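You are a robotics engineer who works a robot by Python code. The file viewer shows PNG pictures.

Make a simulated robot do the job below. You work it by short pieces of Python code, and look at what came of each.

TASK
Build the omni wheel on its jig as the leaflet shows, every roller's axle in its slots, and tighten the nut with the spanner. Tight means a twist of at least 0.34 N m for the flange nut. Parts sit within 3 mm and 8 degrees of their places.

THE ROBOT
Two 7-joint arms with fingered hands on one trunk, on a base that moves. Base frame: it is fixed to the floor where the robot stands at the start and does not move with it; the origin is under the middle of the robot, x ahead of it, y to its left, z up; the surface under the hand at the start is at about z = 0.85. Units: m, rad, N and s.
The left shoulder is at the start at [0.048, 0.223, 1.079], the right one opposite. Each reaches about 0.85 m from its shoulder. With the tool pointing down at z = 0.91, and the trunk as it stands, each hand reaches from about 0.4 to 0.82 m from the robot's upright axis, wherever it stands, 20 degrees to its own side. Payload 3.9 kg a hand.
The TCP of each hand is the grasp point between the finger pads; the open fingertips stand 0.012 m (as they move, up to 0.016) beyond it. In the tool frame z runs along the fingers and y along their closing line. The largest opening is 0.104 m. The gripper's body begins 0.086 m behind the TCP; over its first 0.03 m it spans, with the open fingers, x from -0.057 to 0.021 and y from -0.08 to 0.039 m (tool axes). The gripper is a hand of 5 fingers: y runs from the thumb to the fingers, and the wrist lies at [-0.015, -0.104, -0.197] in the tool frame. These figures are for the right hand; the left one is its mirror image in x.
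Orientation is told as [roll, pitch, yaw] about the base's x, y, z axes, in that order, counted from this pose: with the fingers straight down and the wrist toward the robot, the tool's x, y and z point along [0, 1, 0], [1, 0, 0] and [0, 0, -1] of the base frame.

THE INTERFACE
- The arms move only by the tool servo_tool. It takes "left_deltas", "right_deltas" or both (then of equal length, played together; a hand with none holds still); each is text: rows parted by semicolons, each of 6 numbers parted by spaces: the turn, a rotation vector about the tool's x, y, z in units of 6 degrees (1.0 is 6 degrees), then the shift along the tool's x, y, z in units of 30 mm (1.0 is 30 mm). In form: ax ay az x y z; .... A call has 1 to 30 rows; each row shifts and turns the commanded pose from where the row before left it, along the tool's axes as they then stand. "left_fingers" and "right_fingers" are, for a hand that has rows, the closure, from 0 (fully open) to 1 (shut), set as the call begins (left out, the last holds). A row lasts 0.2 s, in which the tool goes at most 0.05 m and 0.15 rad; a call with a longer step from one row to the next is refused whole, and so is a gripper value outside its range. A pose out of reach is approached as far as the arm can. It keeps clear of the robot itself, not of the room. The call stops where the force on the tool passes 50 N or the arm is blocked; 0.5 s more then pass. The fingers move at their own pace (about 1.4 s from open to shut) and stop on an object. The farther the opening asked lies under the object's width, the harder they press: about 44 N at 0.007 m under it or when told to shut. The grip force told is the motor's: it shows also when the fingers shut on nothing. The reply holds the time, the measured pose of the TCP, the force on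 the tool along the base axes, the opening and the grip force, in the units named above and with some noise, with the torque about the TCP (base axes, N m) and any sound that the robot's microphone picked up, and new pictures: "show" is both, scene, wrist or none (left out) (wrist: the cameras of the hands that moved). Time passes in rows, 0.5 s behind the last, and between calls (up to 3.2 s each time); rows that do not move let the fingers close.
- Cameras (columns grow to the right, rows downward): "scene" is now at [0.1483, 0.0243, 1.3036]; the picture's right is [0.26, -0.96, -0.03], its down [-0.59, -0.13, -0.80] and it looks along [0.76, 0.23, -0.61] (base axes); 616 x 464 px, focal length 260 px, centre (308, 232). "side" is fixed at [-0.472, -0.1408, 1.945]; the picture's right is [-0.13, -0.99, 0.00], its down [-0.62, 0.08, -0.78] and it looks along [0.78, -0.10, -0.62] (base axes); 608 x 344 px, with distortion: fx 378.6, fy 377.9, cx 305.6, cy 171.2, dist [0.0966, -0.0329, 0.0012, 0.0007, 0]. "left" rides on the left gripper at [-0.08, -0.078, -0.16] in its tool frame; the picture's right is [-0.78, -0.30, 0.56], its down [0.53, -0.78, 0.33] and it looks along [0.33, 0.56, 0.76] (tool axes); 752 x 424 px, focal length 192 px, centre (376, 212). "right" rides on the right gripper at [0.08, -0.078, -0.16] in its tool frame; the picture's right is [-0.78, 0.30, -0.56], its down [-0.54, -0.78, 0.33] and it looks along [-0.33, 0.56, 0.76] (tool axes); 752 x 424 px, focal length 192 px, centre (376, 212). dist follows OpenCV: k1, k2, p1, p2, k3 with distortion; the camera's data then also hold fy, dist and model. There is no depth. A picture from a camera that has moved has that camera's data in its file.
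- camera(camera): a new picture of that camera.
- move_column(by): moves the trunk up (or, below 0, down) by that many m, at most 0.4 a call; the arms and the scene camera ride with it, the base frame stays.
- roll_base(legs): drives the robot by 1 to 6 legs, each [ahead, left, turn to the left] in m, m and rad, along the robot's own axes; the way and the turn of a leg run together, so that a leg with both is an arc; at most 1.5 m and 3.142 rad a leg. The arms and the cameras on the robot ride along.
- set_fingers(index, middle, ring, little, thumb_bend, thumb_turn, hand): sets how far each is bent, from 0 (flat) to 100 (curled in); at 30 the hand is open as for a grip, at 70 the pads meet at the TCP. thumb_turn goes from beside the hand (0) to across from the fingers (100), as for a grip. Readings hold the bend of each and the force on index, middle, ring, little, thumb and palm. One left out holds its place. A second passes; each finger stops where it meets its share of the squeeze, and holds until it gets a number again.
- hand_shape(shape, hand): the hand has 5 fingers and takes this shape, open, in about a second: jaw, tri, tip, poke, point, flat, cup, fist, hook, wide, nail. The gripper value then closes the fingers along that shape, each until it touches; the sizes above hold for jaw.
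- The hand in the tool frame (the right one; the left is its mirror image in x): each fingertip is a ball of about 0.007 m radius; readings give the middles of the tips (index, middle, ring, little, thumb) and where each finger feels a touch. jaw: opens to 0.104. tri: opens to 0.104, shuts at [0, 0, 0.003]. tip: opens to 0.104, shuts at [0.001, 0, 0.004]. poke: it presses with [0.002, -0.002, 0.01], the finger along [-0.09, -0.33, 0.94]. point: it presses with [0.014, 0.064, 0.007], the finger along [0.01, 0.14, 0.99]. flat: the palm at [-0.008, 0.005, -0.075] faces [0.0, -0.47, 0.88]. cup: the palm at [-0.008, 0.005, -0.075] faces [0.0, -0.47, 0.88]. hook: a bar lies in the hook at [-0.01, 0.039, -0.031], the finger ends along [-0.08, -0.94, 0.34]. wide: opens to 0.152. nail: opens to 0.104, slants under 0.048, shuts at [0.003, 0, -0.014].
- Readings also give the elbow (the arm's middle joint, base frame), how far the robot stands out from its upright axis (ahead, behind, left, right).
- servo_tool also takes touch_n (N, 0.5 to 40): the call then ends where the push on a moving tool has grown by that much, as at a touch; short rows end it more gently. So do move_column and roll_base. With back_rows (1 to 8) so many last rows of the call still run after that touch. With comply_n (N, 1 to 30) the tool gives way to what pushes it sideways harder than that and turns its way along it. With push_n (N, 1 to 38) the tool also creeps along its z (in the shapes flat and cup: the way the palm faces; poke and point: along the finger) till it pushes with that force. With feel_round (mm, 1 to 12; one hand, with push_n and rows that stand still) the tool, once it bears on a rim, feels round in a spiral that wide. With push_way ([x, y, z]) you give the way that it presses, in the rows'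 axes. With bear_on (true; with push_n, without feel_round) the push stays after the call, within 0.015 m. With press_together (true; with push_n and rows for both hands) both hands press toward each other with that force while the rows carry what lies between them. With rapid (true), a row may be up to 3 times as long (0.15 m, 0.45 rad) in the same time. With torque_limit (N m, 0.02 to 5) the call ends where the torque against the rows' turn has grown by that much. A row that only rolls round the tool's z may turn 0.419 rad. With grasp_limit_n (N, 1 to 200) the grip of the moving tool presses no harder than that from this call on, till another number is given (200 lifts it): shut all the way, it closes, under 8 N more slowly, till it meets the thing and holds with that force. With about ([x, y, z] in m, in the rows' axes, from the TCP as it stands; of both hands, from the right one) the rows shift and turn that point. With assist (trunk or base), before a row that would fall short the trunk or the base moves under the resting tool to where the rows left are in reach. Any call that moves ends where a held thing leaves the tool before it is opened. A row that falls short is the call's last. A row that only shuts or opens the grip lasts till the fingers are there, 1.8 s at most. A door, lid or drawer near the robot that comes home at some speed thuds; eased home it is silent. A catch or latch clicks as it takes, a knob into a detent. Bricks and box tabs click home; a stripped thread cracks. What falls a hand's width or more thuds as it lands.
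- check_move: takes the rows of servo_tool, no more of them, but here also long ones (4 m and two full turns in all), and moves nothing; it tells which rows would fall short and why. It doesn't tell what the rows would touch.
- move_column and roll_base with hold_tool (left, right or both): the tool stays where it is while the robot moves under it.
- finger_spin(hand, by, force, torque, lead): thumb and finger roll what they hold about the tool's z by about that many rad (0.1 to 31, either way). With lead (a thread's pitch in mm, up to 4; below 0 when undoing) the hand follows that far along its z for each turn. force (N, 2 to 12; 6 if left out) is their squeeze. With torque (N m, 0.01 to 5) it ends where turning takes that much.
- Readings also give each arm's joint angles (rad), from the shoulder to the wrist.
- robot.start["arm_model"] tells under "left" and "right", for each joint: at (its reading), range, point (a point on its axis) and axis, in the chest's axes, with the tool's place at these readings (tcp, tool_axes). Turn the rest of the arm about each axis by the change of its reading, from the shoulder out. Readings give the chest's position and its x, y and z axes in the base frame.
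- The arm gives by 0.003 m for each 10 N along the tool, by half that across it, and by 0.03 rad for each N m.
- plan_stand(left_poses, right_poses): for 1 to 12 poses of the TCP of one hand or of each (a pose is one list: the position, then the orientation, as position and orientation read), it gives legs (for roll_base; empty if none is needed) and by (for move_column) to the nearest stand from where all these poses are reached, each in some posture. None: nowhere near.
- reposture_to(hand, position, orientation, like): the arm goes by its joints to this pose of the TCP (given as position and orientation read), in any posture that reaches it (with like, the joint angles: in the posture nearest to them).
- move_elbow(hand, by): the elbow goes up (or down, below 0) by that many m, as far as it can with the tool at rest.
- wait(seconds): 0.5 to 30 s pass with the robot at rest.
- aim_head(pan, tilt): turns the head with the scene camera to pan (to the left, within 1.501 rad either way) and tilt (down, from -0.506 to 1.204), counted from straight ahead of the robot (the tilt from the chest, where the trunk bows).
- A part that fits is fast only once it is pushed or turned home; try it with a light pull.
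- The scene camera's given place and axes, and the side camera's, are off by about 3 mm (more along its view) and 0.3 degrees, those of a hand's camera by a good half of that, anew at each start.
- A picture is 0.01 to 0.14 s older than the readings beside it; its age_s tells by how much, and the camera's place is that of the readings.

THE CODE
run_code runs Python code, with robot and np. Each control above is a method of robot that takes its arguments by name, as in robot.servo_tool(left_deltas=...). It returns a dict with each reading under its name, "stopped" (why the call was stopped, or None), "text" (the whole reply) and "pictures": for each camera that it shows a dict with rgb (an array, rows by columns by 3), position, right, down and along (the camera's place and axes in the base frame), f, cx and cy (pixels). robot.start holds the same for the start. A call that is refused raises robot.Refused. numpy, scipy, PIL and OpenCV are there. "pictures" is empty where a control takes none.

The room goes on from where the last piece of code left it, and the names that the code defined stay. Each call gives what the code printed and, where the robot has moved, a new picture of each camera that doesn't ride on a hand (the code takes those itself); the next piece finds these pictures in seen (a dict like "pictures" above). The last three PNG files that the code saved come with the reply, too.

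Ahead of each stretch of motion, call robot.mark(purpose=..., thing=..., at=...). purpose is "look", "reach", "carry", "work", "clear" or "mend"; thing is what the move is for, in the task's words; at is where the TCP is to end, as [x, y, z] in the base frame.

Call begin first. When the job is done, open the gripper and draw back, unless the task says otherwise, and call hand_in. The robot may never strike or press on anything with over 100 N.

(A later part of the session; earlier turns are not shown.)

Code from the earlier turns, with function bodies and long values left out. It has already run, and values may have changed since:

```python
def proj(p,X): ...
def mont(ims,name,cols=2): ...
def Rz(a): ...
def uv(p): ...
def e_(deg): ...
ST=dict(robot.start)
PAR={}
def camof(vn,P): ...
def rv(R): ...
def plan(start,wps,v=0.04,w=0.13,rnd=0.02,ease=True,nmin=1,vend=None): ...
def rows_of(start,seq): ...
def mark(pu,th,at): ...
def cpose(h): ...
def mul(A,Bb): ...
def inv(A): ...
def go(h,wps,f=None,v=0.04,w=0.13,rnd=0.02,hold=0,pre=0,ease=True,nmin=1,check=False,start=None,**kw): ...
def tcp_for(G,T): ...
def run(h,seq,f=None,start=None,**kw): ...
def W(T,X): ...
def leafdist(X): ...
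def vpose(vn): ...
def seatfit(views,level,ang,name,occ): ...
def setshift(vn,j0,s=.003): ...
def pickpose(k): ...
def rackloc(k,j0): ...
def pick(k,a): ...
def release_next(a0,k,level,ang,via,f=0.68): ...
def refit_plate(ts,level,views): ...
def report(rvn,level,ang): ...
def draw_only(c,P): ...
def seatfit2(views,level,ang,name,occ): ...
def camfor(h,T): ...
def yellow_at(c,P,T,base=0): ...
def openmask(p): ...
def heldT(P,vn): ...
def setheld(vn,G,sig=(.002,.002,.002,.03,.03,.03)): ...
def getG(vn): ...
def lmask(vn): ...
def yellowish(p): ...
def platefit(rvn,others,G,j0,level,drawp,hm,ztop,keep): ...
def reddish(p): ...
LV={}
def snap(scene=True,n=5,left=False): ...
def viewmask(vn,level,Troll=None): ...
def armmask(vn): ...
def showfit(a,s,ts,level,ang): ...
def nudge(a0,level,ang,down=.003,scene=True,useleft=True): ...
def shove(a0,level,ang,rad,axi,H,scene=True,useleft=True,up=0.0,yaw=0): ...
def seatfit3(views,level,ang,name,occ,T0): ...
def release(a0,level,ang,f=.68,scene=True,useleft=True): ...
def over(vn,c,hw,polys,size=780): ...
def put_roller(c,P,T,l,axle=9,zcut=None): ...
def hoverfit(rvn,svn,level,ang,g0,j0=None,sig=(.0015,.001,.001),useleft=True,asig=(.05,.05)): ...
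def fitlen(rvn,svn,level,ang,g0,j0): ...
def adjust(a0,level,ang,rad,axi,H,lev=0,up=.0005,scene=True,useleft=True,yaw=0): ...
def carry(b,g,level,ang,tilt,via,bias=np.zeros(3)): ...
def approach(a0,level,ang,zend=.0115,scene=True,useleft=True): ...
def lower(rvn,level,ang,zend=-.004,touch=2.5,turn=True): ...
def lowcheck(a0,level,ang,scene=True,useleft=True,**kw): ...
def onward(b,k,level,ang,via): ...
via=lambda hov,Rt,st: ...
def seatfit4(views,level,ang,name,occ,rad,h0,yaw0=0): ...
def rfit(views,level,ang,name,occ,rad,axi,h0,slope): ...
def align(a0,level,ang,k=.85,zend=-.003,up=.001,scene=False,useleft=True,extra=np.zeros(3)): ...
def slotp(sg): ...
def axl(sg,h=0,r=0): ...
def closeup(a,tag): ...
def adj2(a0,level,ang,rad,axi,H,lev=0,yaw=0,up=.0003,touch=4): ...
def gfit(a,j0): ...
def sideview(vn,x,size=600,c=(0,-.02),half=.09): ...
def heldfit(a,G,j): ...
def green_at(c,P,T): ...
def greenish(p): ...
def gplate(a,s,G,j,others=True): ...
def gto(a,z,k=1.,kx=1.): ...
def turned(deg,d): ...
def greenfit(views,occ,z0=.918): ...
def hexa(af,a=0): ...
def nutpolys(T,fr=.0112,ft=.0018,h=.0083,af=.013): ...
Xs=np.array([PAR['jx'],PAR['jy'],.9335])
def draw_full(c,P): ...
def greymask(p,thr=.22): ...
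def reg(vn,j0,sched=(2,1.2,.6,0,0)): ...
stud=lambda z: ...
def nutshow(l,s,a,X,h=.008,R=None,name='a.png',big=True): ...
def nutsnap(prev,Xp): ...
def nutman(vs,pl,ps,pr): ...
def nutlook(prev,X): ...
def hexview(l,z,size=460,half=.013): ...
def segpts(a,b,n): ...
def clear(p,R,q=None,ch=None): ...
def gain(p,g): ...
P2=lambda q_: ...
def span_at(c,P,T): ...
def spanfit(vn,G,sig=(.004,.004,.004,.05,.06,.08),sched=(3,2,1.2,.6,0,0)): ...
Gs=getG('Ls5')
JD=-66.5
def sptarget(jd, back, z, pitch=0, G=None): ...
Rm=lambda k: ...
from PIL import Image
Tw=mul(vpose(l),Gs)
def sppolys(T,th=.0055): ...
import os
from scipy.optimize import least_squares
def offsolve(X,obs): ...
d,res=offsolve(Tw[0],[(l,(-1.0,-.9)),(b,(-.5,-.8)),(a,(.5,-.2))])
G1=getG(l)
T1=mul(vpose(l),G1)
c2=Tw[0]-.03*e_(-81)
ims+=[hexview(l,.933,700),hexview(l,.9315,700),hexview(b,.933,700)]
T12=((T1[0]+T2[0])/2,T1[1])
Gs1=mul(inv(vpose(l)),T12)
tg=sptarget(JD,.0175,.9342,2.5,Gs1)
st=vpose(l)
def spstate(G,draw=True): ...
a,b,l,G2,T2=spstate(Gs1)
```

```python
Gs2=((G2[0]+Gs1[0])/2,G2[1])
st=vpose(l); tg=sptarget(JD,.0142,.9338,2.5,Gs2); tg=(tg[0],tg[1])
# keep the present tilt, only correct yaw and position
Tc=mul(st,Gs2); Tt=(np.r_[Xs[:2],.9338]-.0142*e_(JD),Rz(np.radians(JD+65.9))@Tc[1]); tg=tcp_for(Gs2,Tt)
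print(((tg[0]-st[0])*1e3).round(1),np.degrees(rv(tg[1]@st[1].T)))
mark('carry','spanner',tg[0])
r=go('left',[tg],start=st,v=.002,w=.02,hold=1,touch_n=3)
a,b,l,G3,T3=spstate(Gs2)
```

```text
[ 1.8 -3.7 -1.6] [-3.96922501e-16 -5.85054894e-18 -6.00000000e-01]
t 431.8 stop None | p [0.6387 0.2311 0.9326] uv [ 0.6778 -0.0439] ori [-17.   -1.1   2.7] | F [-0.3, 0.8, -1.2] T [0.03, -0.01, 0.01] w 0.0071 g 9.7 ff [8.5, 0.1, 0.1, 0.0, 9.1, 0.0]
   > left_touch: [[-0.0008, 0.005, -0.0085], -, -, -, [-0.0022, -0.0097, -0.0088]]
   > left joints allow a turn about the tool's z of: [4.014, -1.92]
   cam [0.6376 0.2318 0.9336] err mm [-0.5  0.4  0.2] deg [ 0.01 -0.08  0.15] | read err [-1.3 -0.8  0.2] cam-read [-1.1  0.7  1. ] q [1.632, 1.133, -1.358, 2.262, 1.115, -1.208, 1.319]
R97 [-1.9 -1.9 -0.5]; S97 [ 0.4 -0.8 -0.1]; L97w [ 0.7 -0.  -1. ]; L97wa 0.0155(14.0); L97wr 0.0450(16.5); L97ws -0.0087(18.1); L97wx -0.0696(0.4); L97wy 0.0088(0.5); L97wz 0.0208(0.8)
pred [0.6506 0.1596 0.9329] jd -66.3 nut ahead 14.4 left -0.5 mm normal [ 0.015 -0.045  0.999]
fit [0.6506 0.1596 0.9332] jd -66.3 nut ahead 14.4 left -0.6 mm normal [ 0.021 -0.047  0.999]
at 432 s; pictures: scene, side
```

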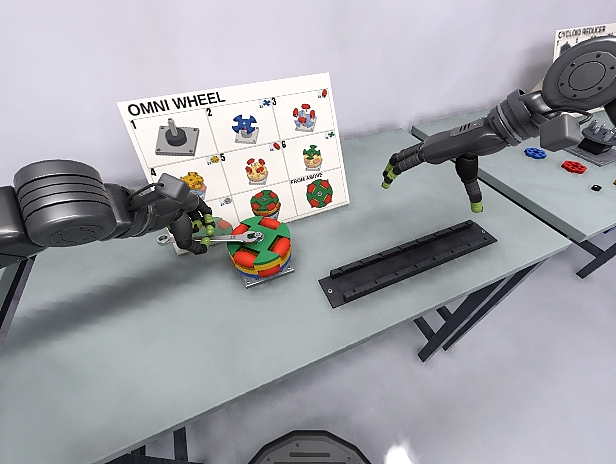

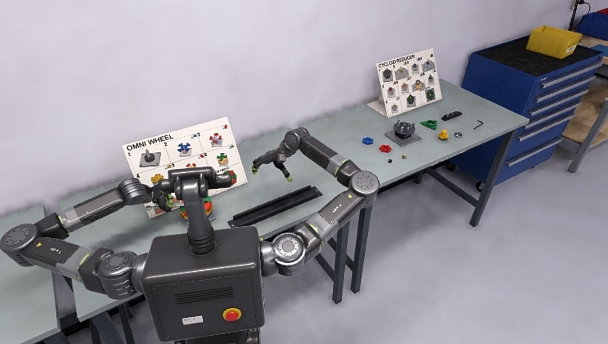

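View /workdir/runs/start0/m.png

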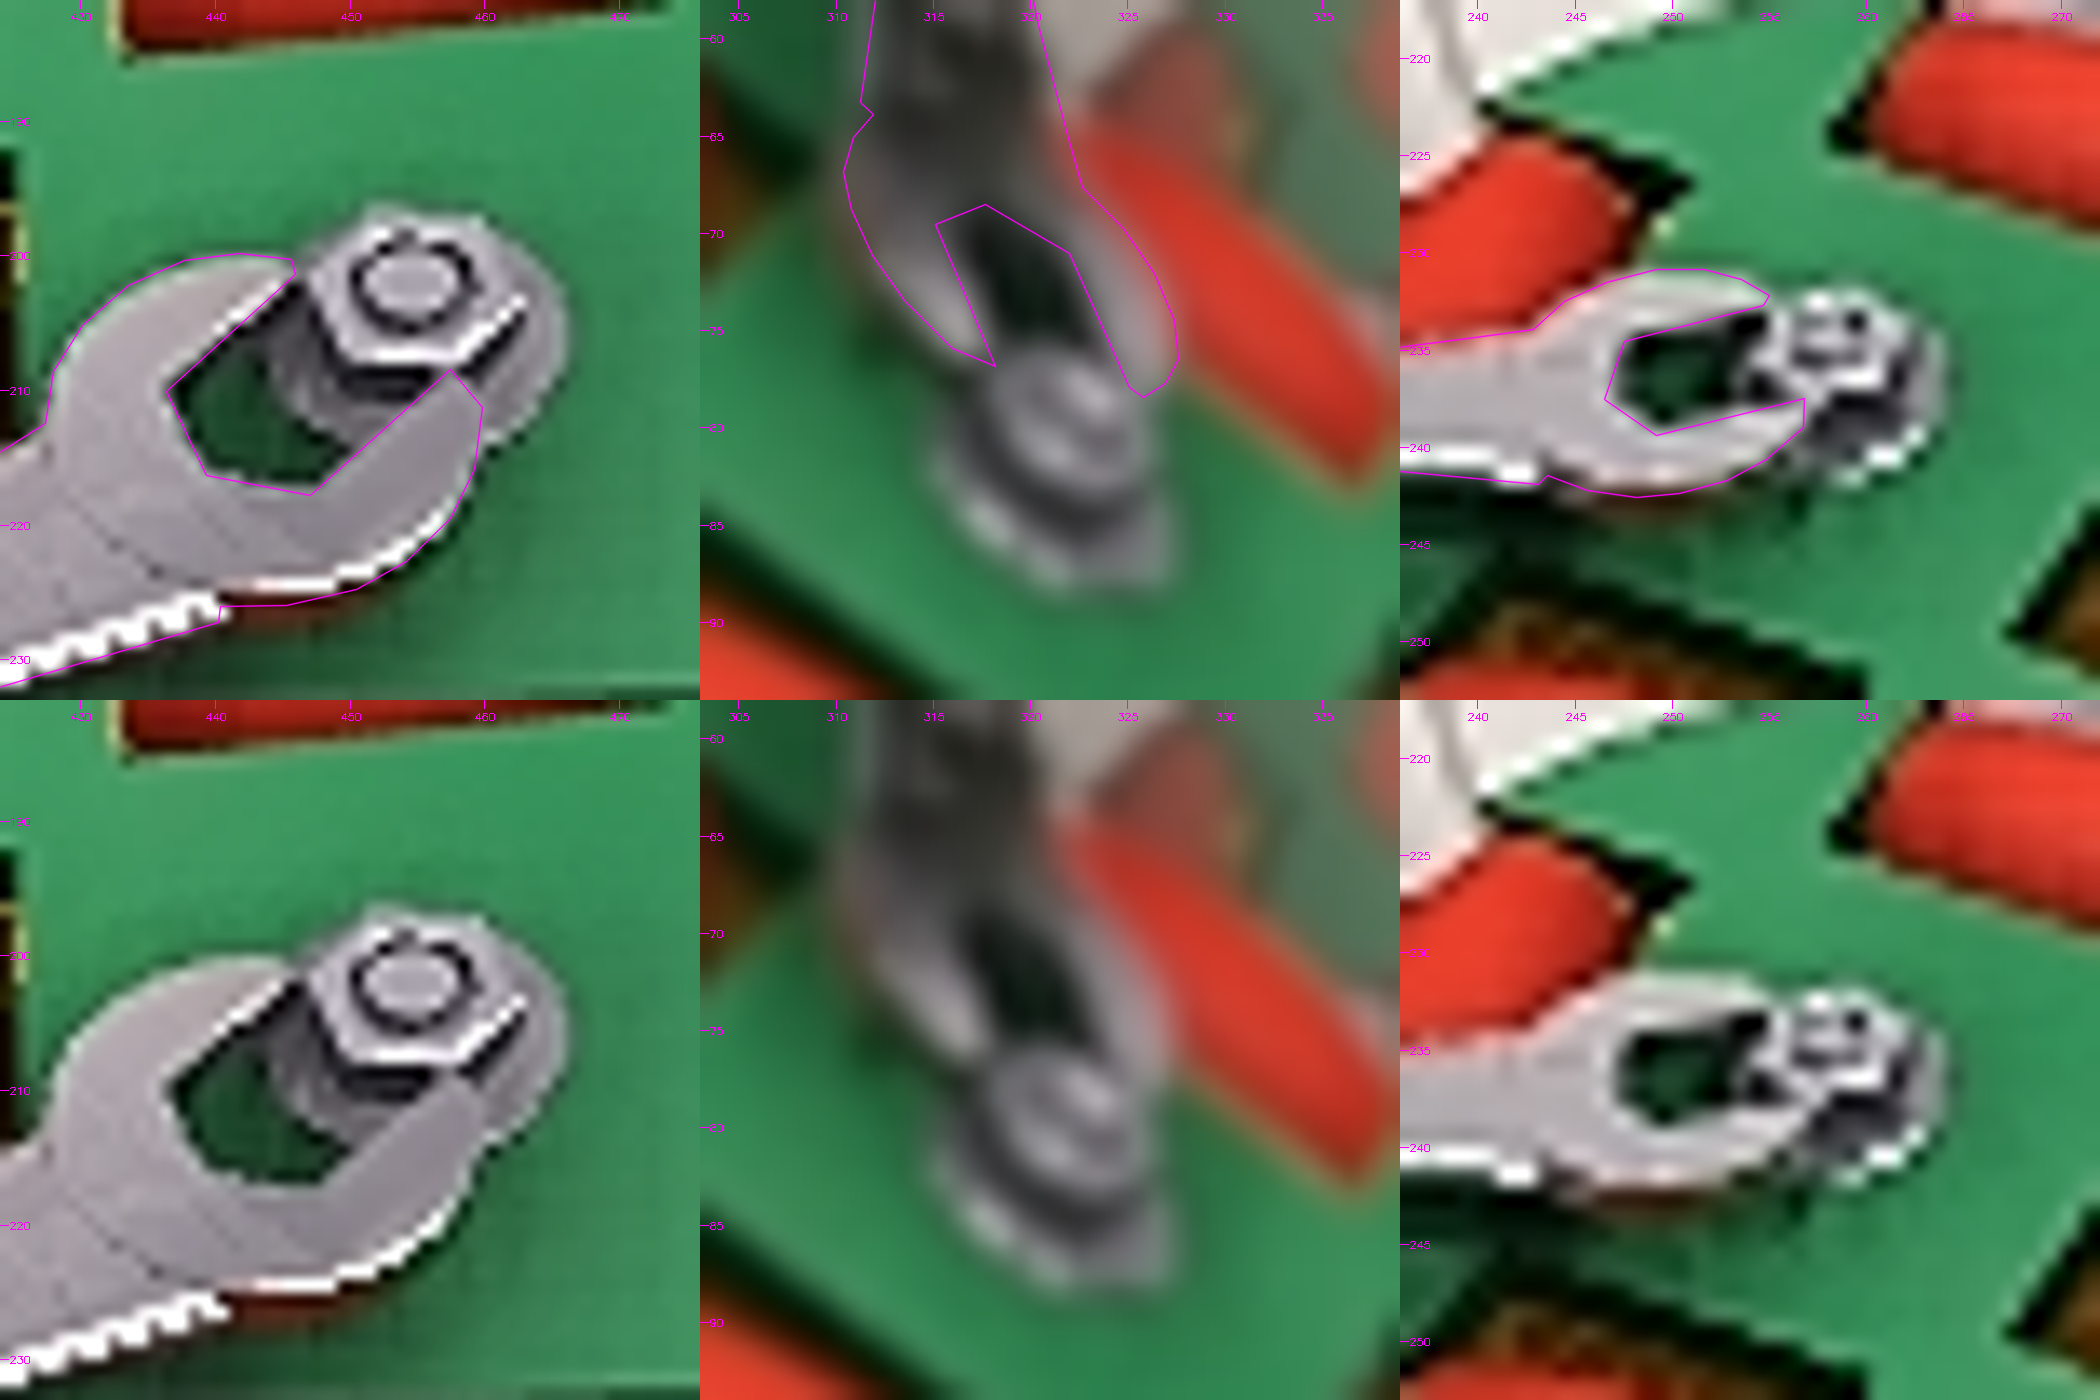

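```python
st=vpose(l)
p1=st[0]+.0015*e_(JD)-.0004*e_(JD+90); p2=p1+.0135*e_(JD)
mark('work','flange nut',p2)
r=go('left',[(p1,st[1]),(p2,st[1])],start=st,v=.002,w=.02,rnd=.0005,hold=3,touch_n=3.5)
a,b,l,G4,T4=spstate(Gs2)
```

```text
t 434.5 stop stopped in row 11 (left hand): the force on the tool changed by as much as was asked; the commanded pose now lies on the row's line, as far along as the tool got | p [0.6453 0.2196 0.9342] uv [ 0.6792 -0.0571] ori [-17.   -1.4   2.3] | F [-0.1, 0.8, -0.7] T [-0.03, -0.01, -0.02] w 0.0072 g 10.1 ff [9.2, 0.1, 0.1, 0.0, 9.8, 0.1]
   > left_touch: [[-0.0017, 0.0043, -0.0066], -, -, -, [-0.0022, -0.009, -0.0084]]
   > left joints allow a turn about the tool's z of: [4.014, -1.92]
   > stopped in row 11 (left hand): the force on the tool changed by as much as was asked; the commanded pose now lies on the row's line, as far along as the tool got
   cam [0.6431 0.2178 0.9342] err mm [-0.9 -0.   1.7] deg [ 0.06 -0.3  -0.41] | read err [1.  2.4 1.6] cam-read [-2.2 -1.8  0. ] q [1.632, 1.086, -1.356, 2.248, 1.096, -1.225, 1.342]
R98 [-1.9 -1.6 -0.7]; S98 [ 0.8 -0.8 -0.7]; L98w [ 0.9  1.3 -0.7]; L98wa 0.0128(17.1); L98wr 0.0473(16.5); L98ws -0.0098(18.7); L98wx -0.0692(0.5); L98wy 0.0092(0.5); L98wz 0.0212(0.8)
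pred [0.6557 0.1469 0.9339] jd -66.7 nut ahead 0.7 left -0.1 mm normal [ 0.009 -0.046  0.999]
fit [0.6561 0.1472 0.9337] jd -66.6 nut ahead 0.8 left -0.5 mm normal [ 0.018 -0.047  0.999]
at 435 s; pictures: scene, side
```

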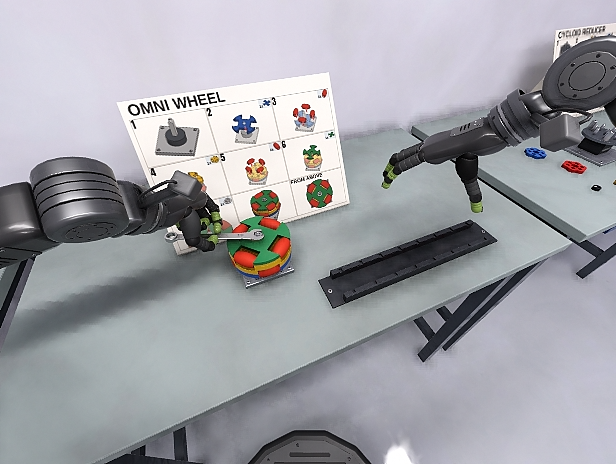

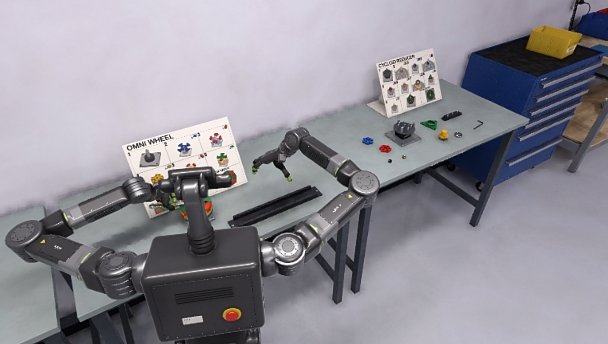

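View /workdir/runs/start0/m.png

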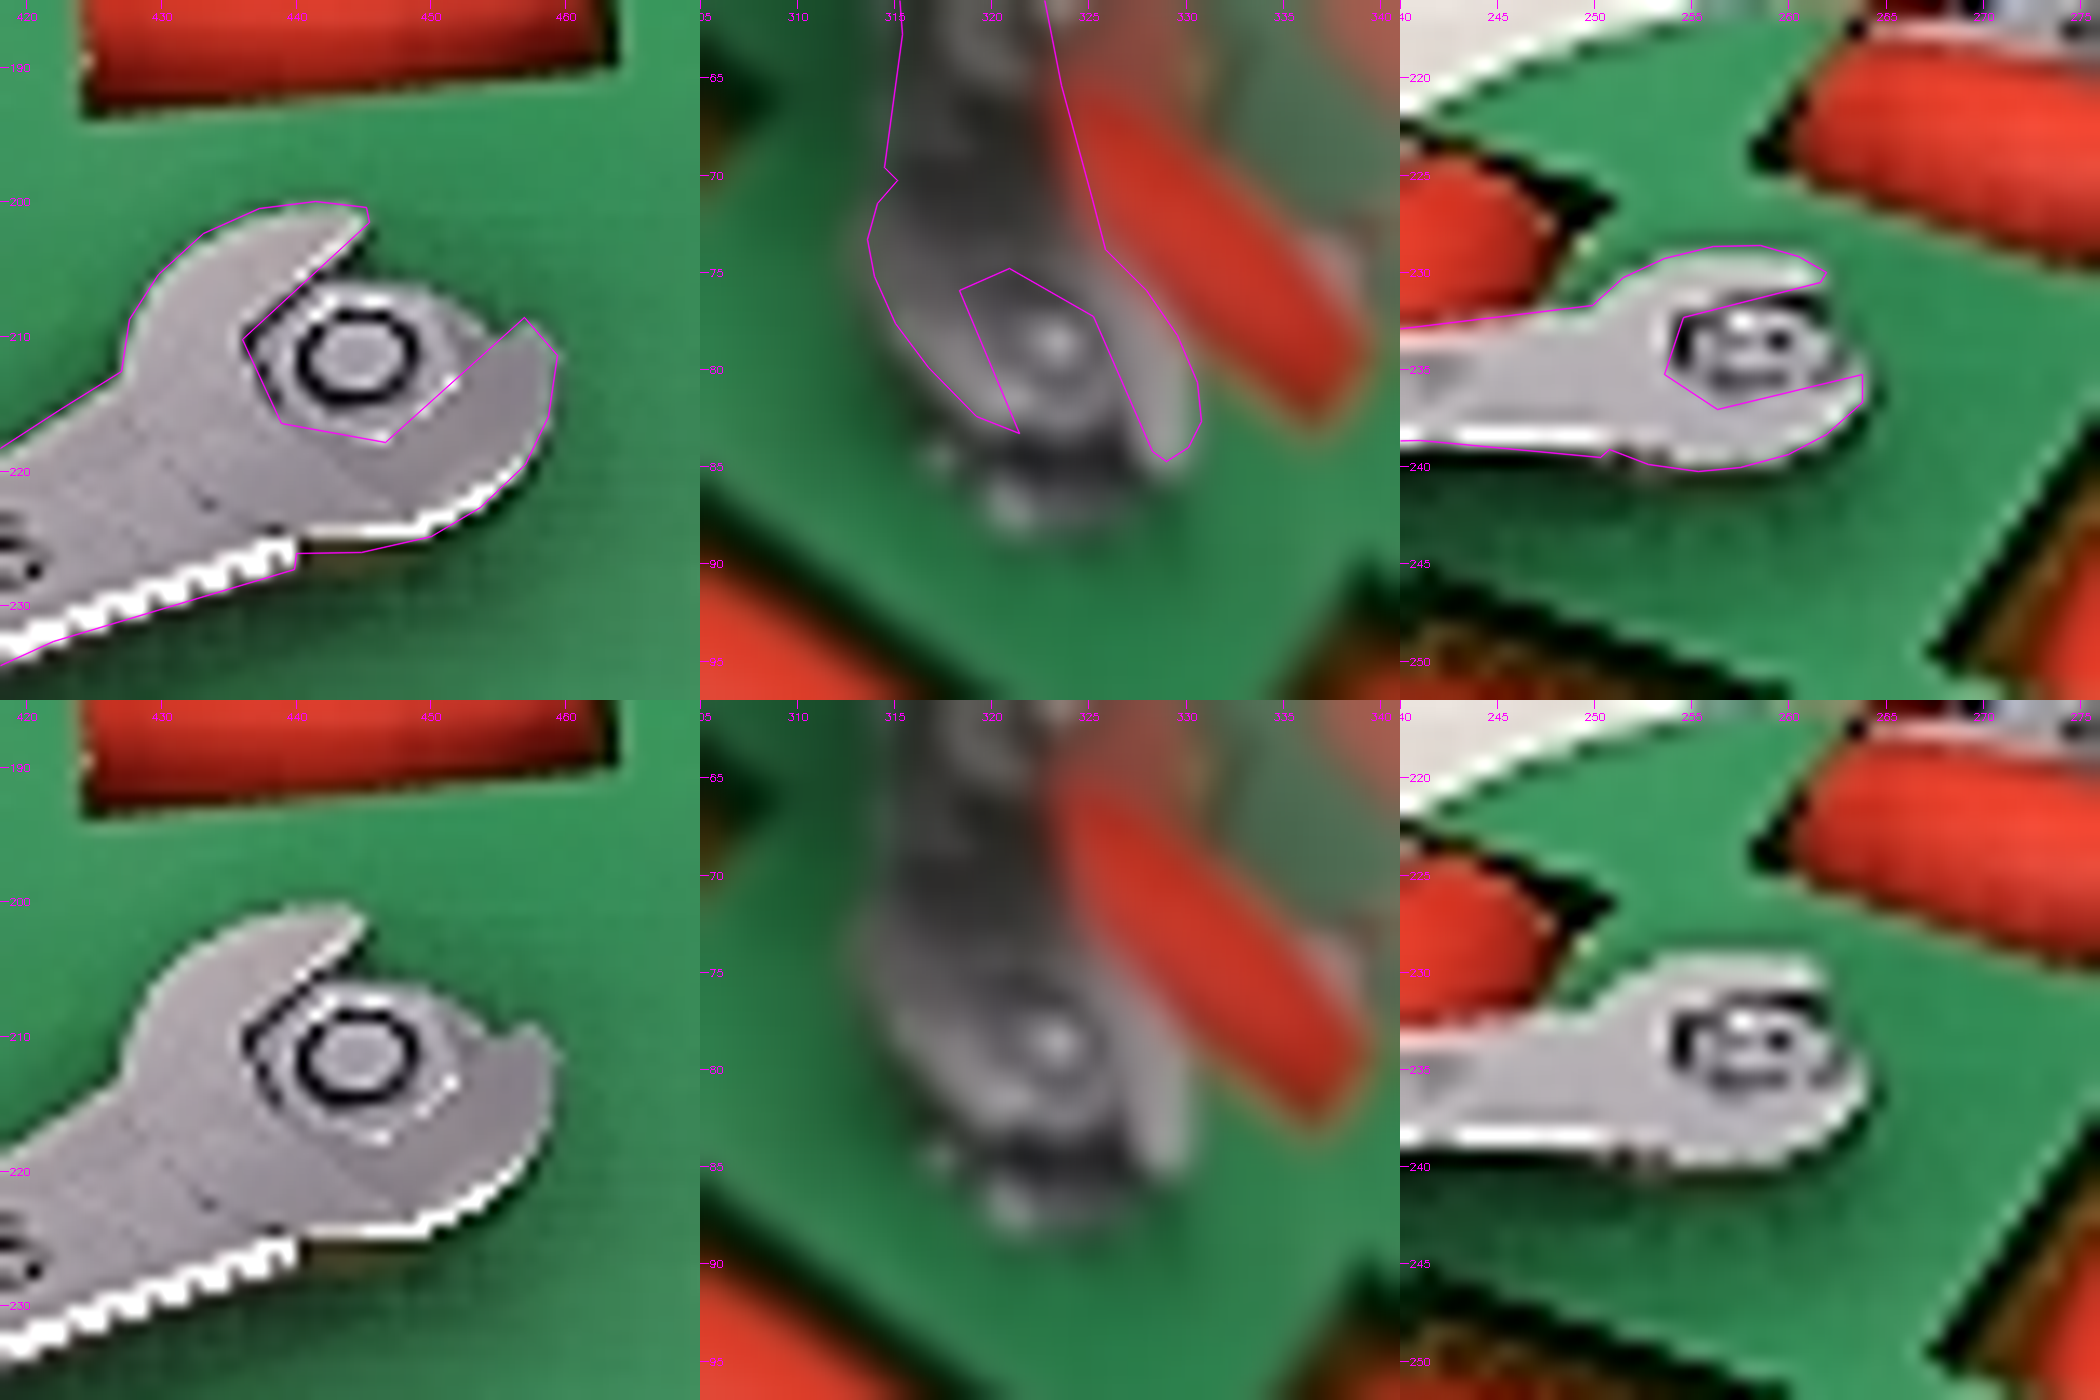

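```python
def arc(st,deg,step=1.0,c=None,dz=0,din=0):
    c=np.r_[Xs[:2],0] if c is None else c; n=max(1,int(np.ceil(abs(deg)/step))); out=[]
    for k in range(1,n+1):
        R=Rz(np.radians(deg*k/n)); p=c+R@(st[0]-c); rad=(c-p)*[1,1,0]; rad/=np.linalg.norm(rad)
        out.append((p+np.array([0,0,dz*k/n])+din*k/n*rad,R@st[1]))
    return out
def nuttq(r=None):
    F=np.array(ST['left_contact_force']); T=np.array(ST['left_torque']); p=cpose('left')[0]+np.array([.0008,.0007,-.0007]); d=p-Xs; rad=d*[1,1,0]/np.linalg.norm(d[:2])
    tq=np.cross(d,F)[2]+T[2]; print('   nut torque %.3f (lever %.4f, Ft %.1f, Fr %.1f, Fz %.1f, Tz %.2f)'%(tq,np.linalg.norm(d[:2]),np.cross(rad,F)[2],rad@F,F[2],T[2])); return tq
st=vpose(l); seq=arc(st,-24,1.0,dz=-.0005)
print(robot.check_move(left_deltas=rows_of(st,seq))['text'])
Te=mul(seq[-1],Gs2); ringend=W(Te,np.array([[.163*np.cos(np.radians(165)),.163*np.sin(np.radians(165)),0]])); print(ringend,uv(ringend[0]),leafdist(ringend))
mark('work','flange nut',seq[-1][0])
r=run('left',seq+[seq[-1]]*3,start=st,touch_n=4); print(r['text'][:900]); nuttq()
a,b,l,G5,T5=spstate(Gs2)
```

```text
every row is in reach
left fingertips at the last pose, as now bent (base frame): [[0.685, 0.216, 0.946], [0.682, 0.243, 0.986], [0.686, 0.26, 0.987], [0.69, 0.273, 0.989], [0.663, 0.226, 0.947]]
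[[0.70010662 0.30366601 0.94099261]] [ 0.7631 -0.002 ] [0.02898117]
t 440.1 stop None | p [0.6741 0.2166 0.9326] uv [ 0.7044 -0.0714] ori [-17.   -1.4 -21.6] | F [-2.4, -0.1, 0.5] T [0.0, -0.05, -0.03] w 0.0072 g 9.7 ff [8.0, 0.1, 0.0, 0.1, 11.7, 0.0]
   > left_mean force: [-2.8, -0.22, -0.64]
   > left_touch: [[-0.0019, 0.005, -0.0079], -, -, -, [-0.0011, -0.0092, -0.0089]]
   > right_mean force: [0.17, -0.26, -0.16]
   > left joints allow a turn about the tool's z of: [3.142, -2.967]
   cam [0.6736 0.2164 0.9351] err mm [-1.  -1.3  2.1] deg [-0.05 -0.05  0.07] | cam-read [-0.5 -0.2  2.5] chest [0.1904, 0.0425, 1.0841]
time: 440.1
left_position: [0.6741, 0.2166, 0.9326]
left_orientation: [-0.296, -0.025, -0.377]
left_contact_force: [-2.4, -0.1, 0.5]
left_mean force: [-2.8, -0.22, -0.64]
left_torque: [0.0, -0.05, -0.03]
left_gripper_width: 0.0072
left_gripper_force: 9.7
left_shape: nail
left_bend: [75.0, 100.0, 100.0, 100.0, 50.0, 100.0]
left_finger forces: [8.0, 0.1, 0.0, 0.1, 11.7, 0.0]
left_fingertips: [[-0.0034, 0.0102, -0.0134], [0.0078, -0.0016, -0.0576], [0.0249, -0.0036, -0.0656], [0.0375, -0.0041, -0.0706], [-0.0025, -0.014, -0.0149]]
left_touch: [[-0.0019, 0.005, -0.0079], -, -, -, [-0.0011, -0.0092, -0.0089]]
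left_joint angles: [1.592, 1.054, -1.319, 1.977, 1.454, -1.019, 0.644]
left_elbow: [0.3989, 0.5438, 1.0683]
right_position: [0.686, -0.1547, 1.0002]
right_orientation: [0.009, 0.007, 1.093]
right_contact_force: [0.1, -1.0, 0.5]
right_mean force: [0.17, -0.26, -0.16]
right_torque: [-0.01,
   nut torque 0.138 (lever 0.0732, Ft 2.3, Fr -0.7, Fz 0.5, Tz -0.03)
R99 [-1.9 -2.1 -0.2]; S99 [ 0.3 -0.9  0.2]; L99w [ 1.2  1.3 -1.6]; L99wa 0.0240(17.3); L99wr 0.0413(19.0); L99ws -0.0097(19.3); L99wx -0.0698(0.7); L99wy 0.0087(0.6); L99wz 0.0212(0.9)
pred [0.6563 0.1469 0.9339] jd -90.6 nut ahead 0.7 left -0.4 mm normal [-0.011 -0.045  0.999]
fit [0.6561 0.1467 0.9338] jd -91.0 nut ahead 0.4 left -0.2 mm normal [-0.012 -0.046  0.999]
at 440 s; pictures: scene, side
```

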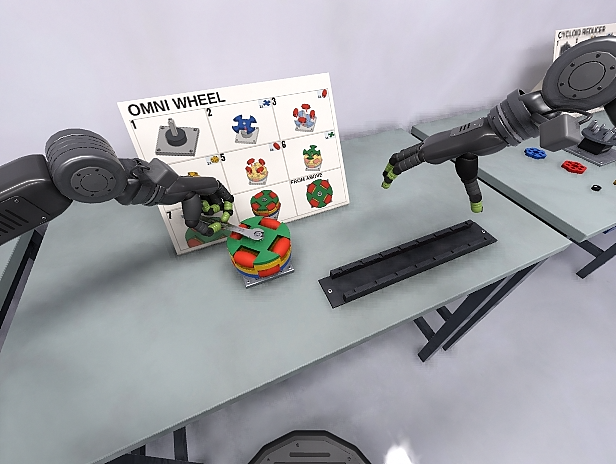

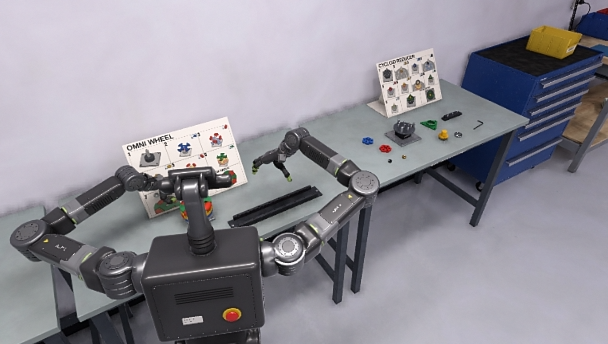

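View /workdir/runs/start0/m.png

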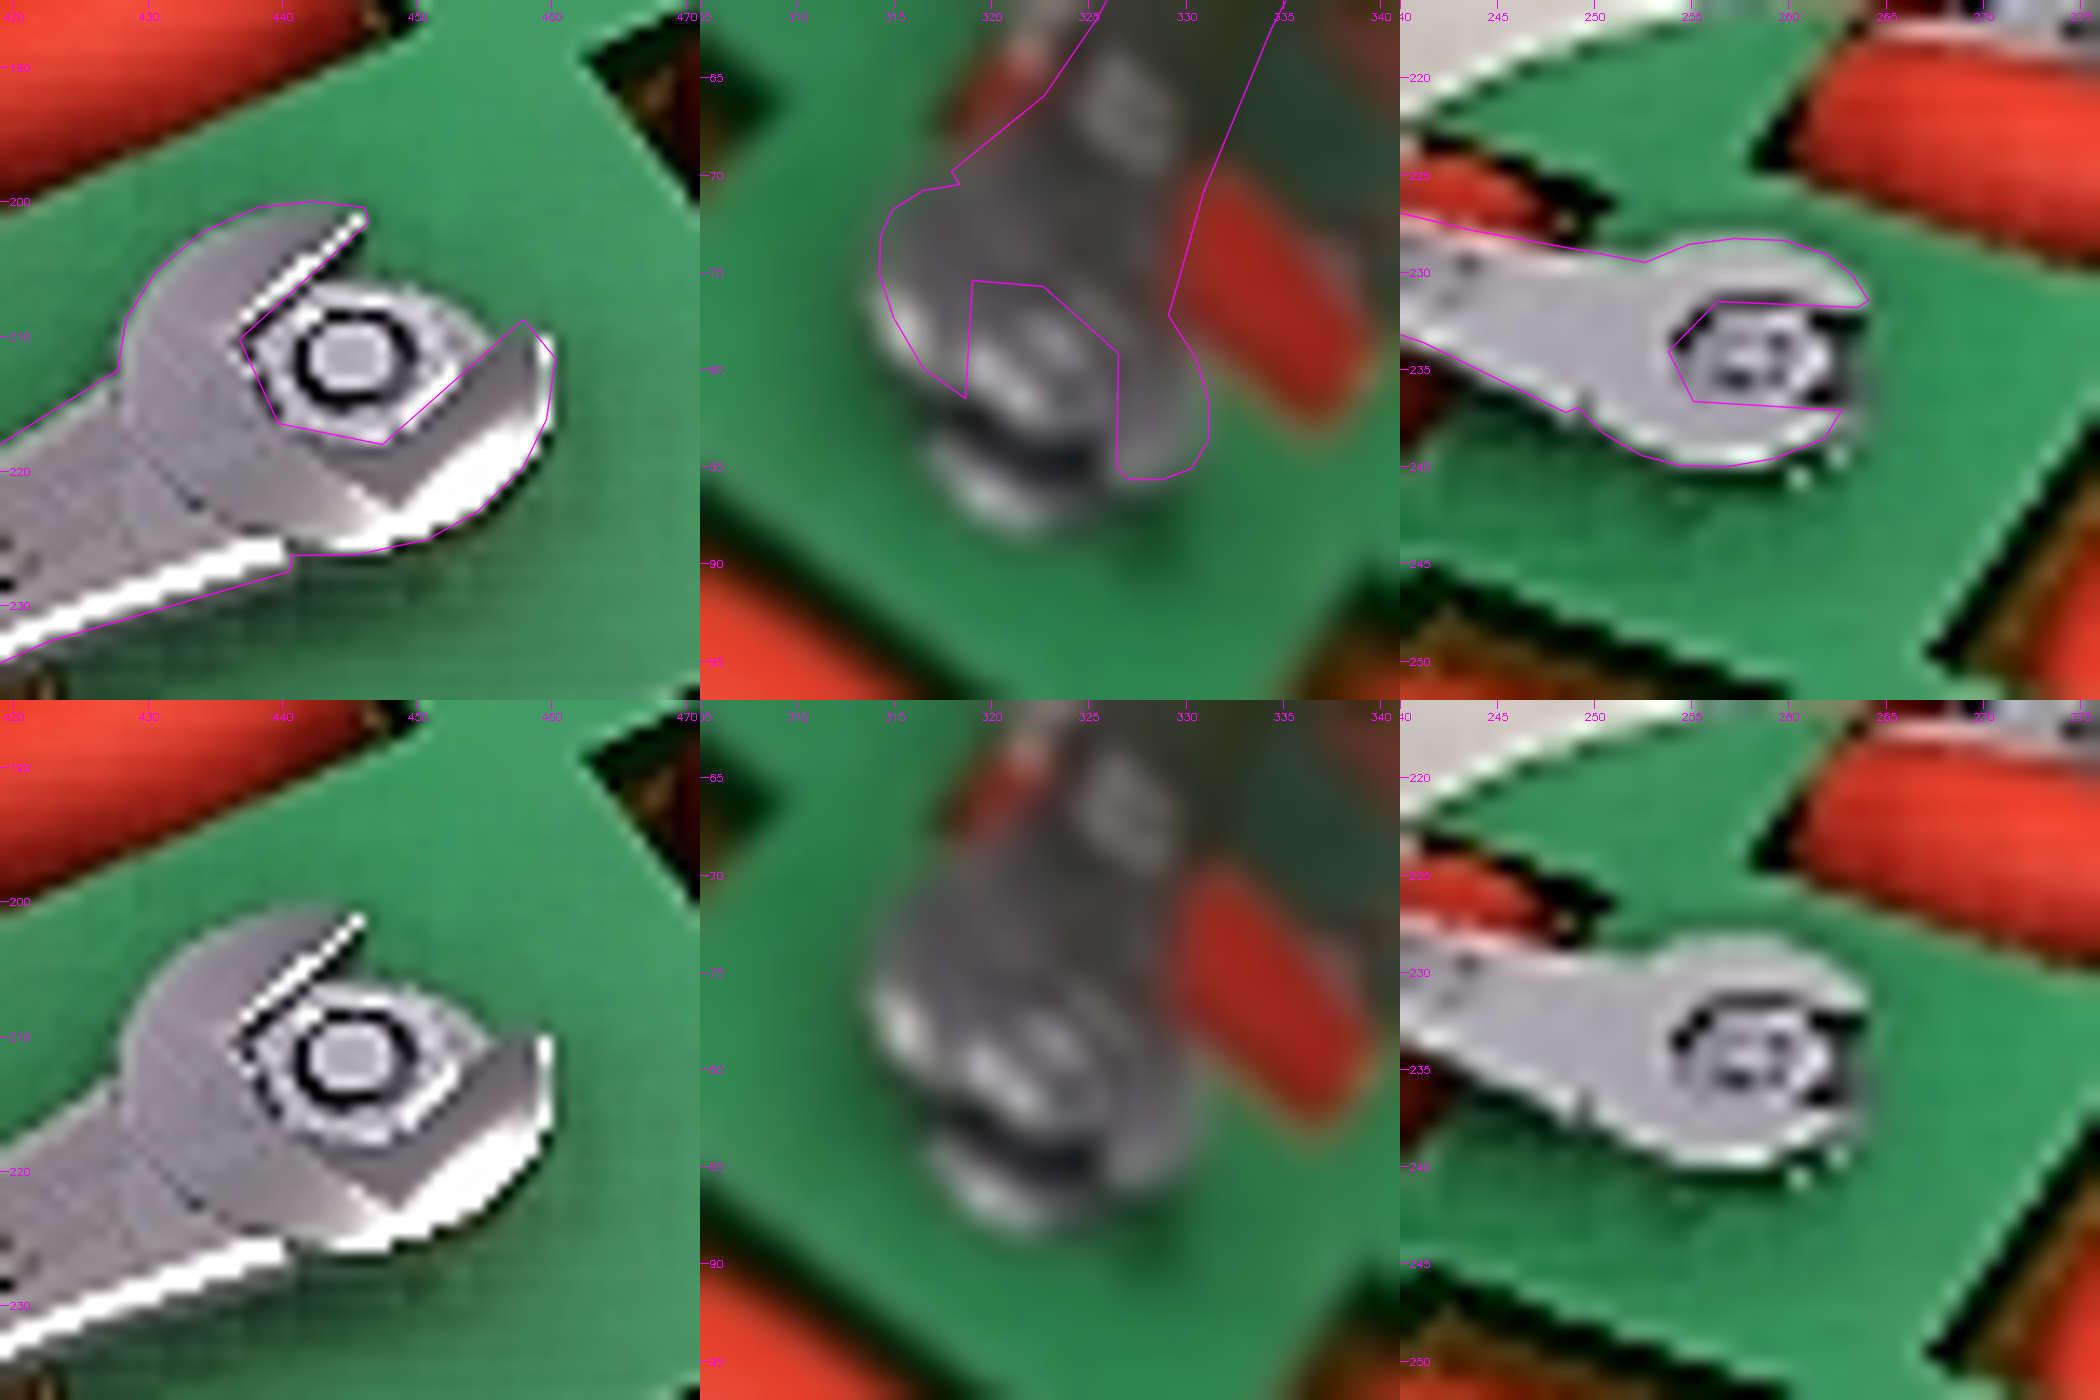

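```python
st=vpose(l); Gc=((G5[0]+Gs2[0])/2,G5[1]); Tc=mul(st,Gc); jd0=np.degrees(np.arctan2(Tc[1][1,0],Tc[1][0,0])); print(jd0)
def spo(jd,back,z,side=0):
    return tcp_for(Gc,(np.r_[Xs[:2],z]-back*e_(jd)+side*e_(jd+90),Rz(np.radians(jd-jd0))@Tc[1]))
def ringclear(P):
    Te=mul(P,Gc); X=W(Te,np.array([[.152*np.cos(np.radians(165))+.011*np.cos(t),.152*np.sin(np.radians(165))+.011*np.sin(t),0] for t in np.linspace(0,6.28,13)])); return leafdist(X).min()
q=np.array(ST['left_joint angles'])
for jd,back in ((-91,0),(-89,.018),(-95,0),(-93,.018),(-60,.019),(-33,.018),(-29,.018),(-29,0)):
    P=spo(jd,back,.934); print(jd,back,P[0].round(4),'ring',round(ringclear(P),4))
    print('    ',robot.check_move(left_deltas=rows_of(st,plan(st,[P],.04,.13,.02,True,1)))['text'].split('\n')[0])
mont([hexview(l,.933,700),hexview(b,.933,700)],'m.png',2)
```

```text
-90.97142130367187
-91 0 [0.6746 0.2171 0.9336] ring 0.0257
     every row is in reach
-89 0.018 [0.6718 0.2357 0.9336] ring 0.0228
     every row is in reach
-95 0 [0.6795 0.2156 0.9336] ring 0.019
     every row is in reach
-93 0.018 [0.678  0.2344 0.9336] ring 0.0148
     every row is in reach
-60 0.019 [0.6259 0.2331 0.9336] ring 0.0912
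     every row is in reach
-33 0.018 [0.5906 0.2094 0.9336] ring 0.1598
     every row is in reach
-29 0.018 [0.5864 0.2047 0.9336] ring 0.1695
     every row is in reach
-29 0 [0.6021 0.196  0.9336] ring 0.1603
     every row is in reach
at 440 s; pictures: scene, side, m.png
```

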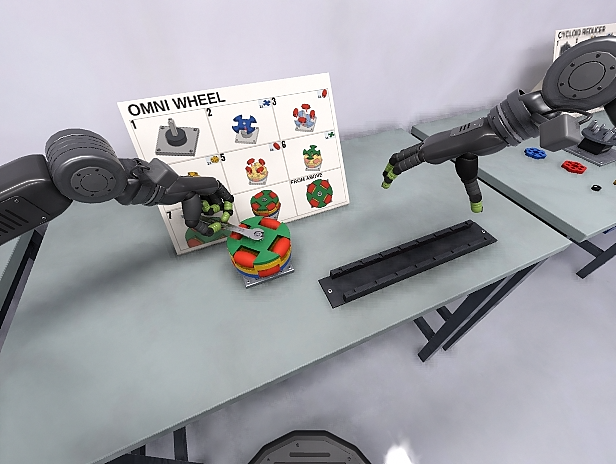

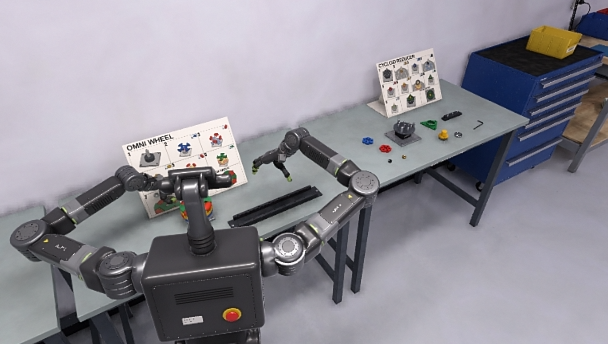

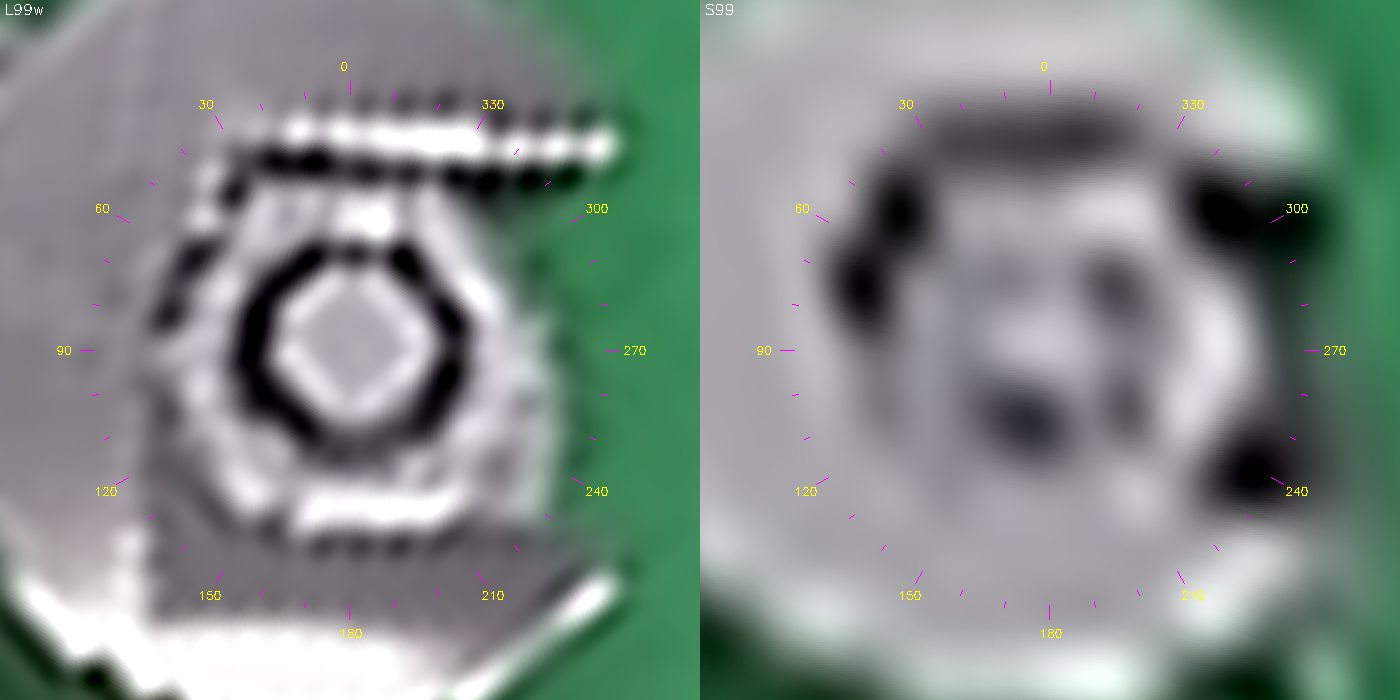

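View /workdir/runs/start0/m.png

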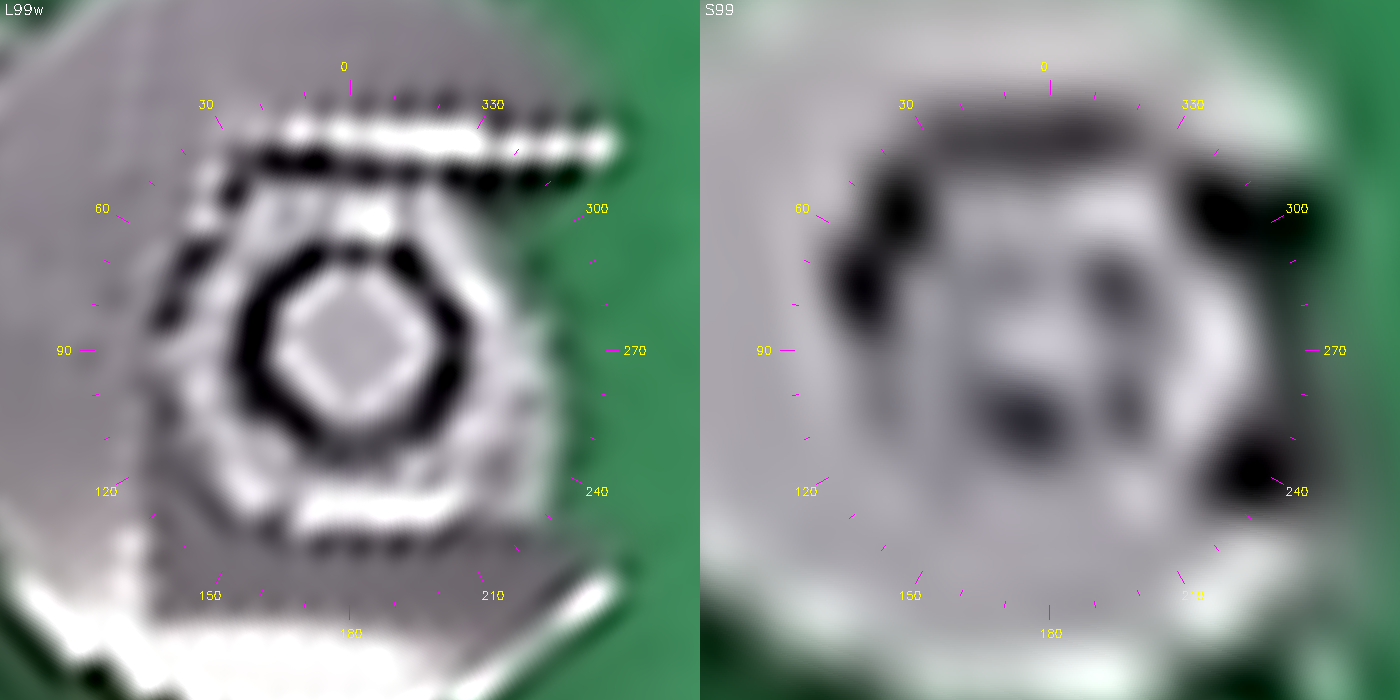

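```python
st=vpose(l)
seq=[spo(-89.8,.0006,.9338),spo(-88.8,.003,.934),spo(-88.5,.007,.9345),spo(-88.5,.012,.9352),spo(-87.5,.017,.936),spo(-84,.020,.9366)]
for jd,bk,z in ((-78,.021,.937),(-71,.021,.937),(-64,.021,.937),(-57,.021,.937),(-50,.021,.937),(-43,.021,.937),(-37,.0205,.9365),(-32,.0195,.9358),(-29.3,.0185,.935),(-28.3,.018,.9347)): seq.append(spo(jd,bk,z))
print(robot.check_move(left_deltas=rows_of(st,seq))['text'])
mark('work','flange nut',seq[-1][0])
r=run('left',seq+[seq[-1]],start=st)
a,b,l,G6,T6=spstate(Gc)
mont([hexview(l,.933,700),np.array(Image.open('m.png'))[:700]],'m.png',1)
```

```text
every row is in reach
left fingertips at the last pose, as now bent (base frame): [[0.593, 0.212, 0.946], [0.568, 0.222, 0.986], [0.554, 0.234, 0.987], [0.545, 0.243, 0.989], [0.575, 0.197, 0.948]]
t 444.4 stop None | p [0.5875 0.2054 0.9324] uv [ 0.6206 -0.047 ] ori [-16.7  -1.5  41. ] | F [-0.1, 0.6, -0.6] T [-0.06, 0.0, 0.03] w 0.0072 g 9.7 ff [8.5, 0.1, 0.0, 0.1, 9.9, 0.0]
   > left_touch: [[-0.0015, 0.0055, -0.0081], -, -, -, [-0.0014, -0.0098, -0.0089]]
   > left joints allow a turn about the tool's z of: [0.175, -0.698]
   cam [0.589  0.2036 0.9336] err mm [ 3.3 -0.3 -0.7] deg [0.14 0.12 0.04] | cam-read [ 1.5 -1.8  1.2] chest [0.1923, 0.0432, 1.0825]
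R100 [-1.1 -1.8 -0.4]; S100 [ 0.7 -0.8 -0.2]; L100w [-0.3 -0.1 -1.2]; L100wa -0.0064(11.9); L100wr 0.0524(14.5); L100ws -0.0051(16.2); L100wx -0.0701(0.3); L100wy 0.0090(0.4); L100wz 0.0207(0.7)
pred [0.6431 0.1544 0.9325] jd -28.3 nut ahead 15.2 left -1.1 mm normal [ 0.037 -0.034  0.999]
fit [0.6435 0.1544 0.9331] jd -26.8 nut ahead 14.8 left -1.6 mm normal [ 0.056 -0.024  0.998]
at 444 s; pictures: scene, side
```

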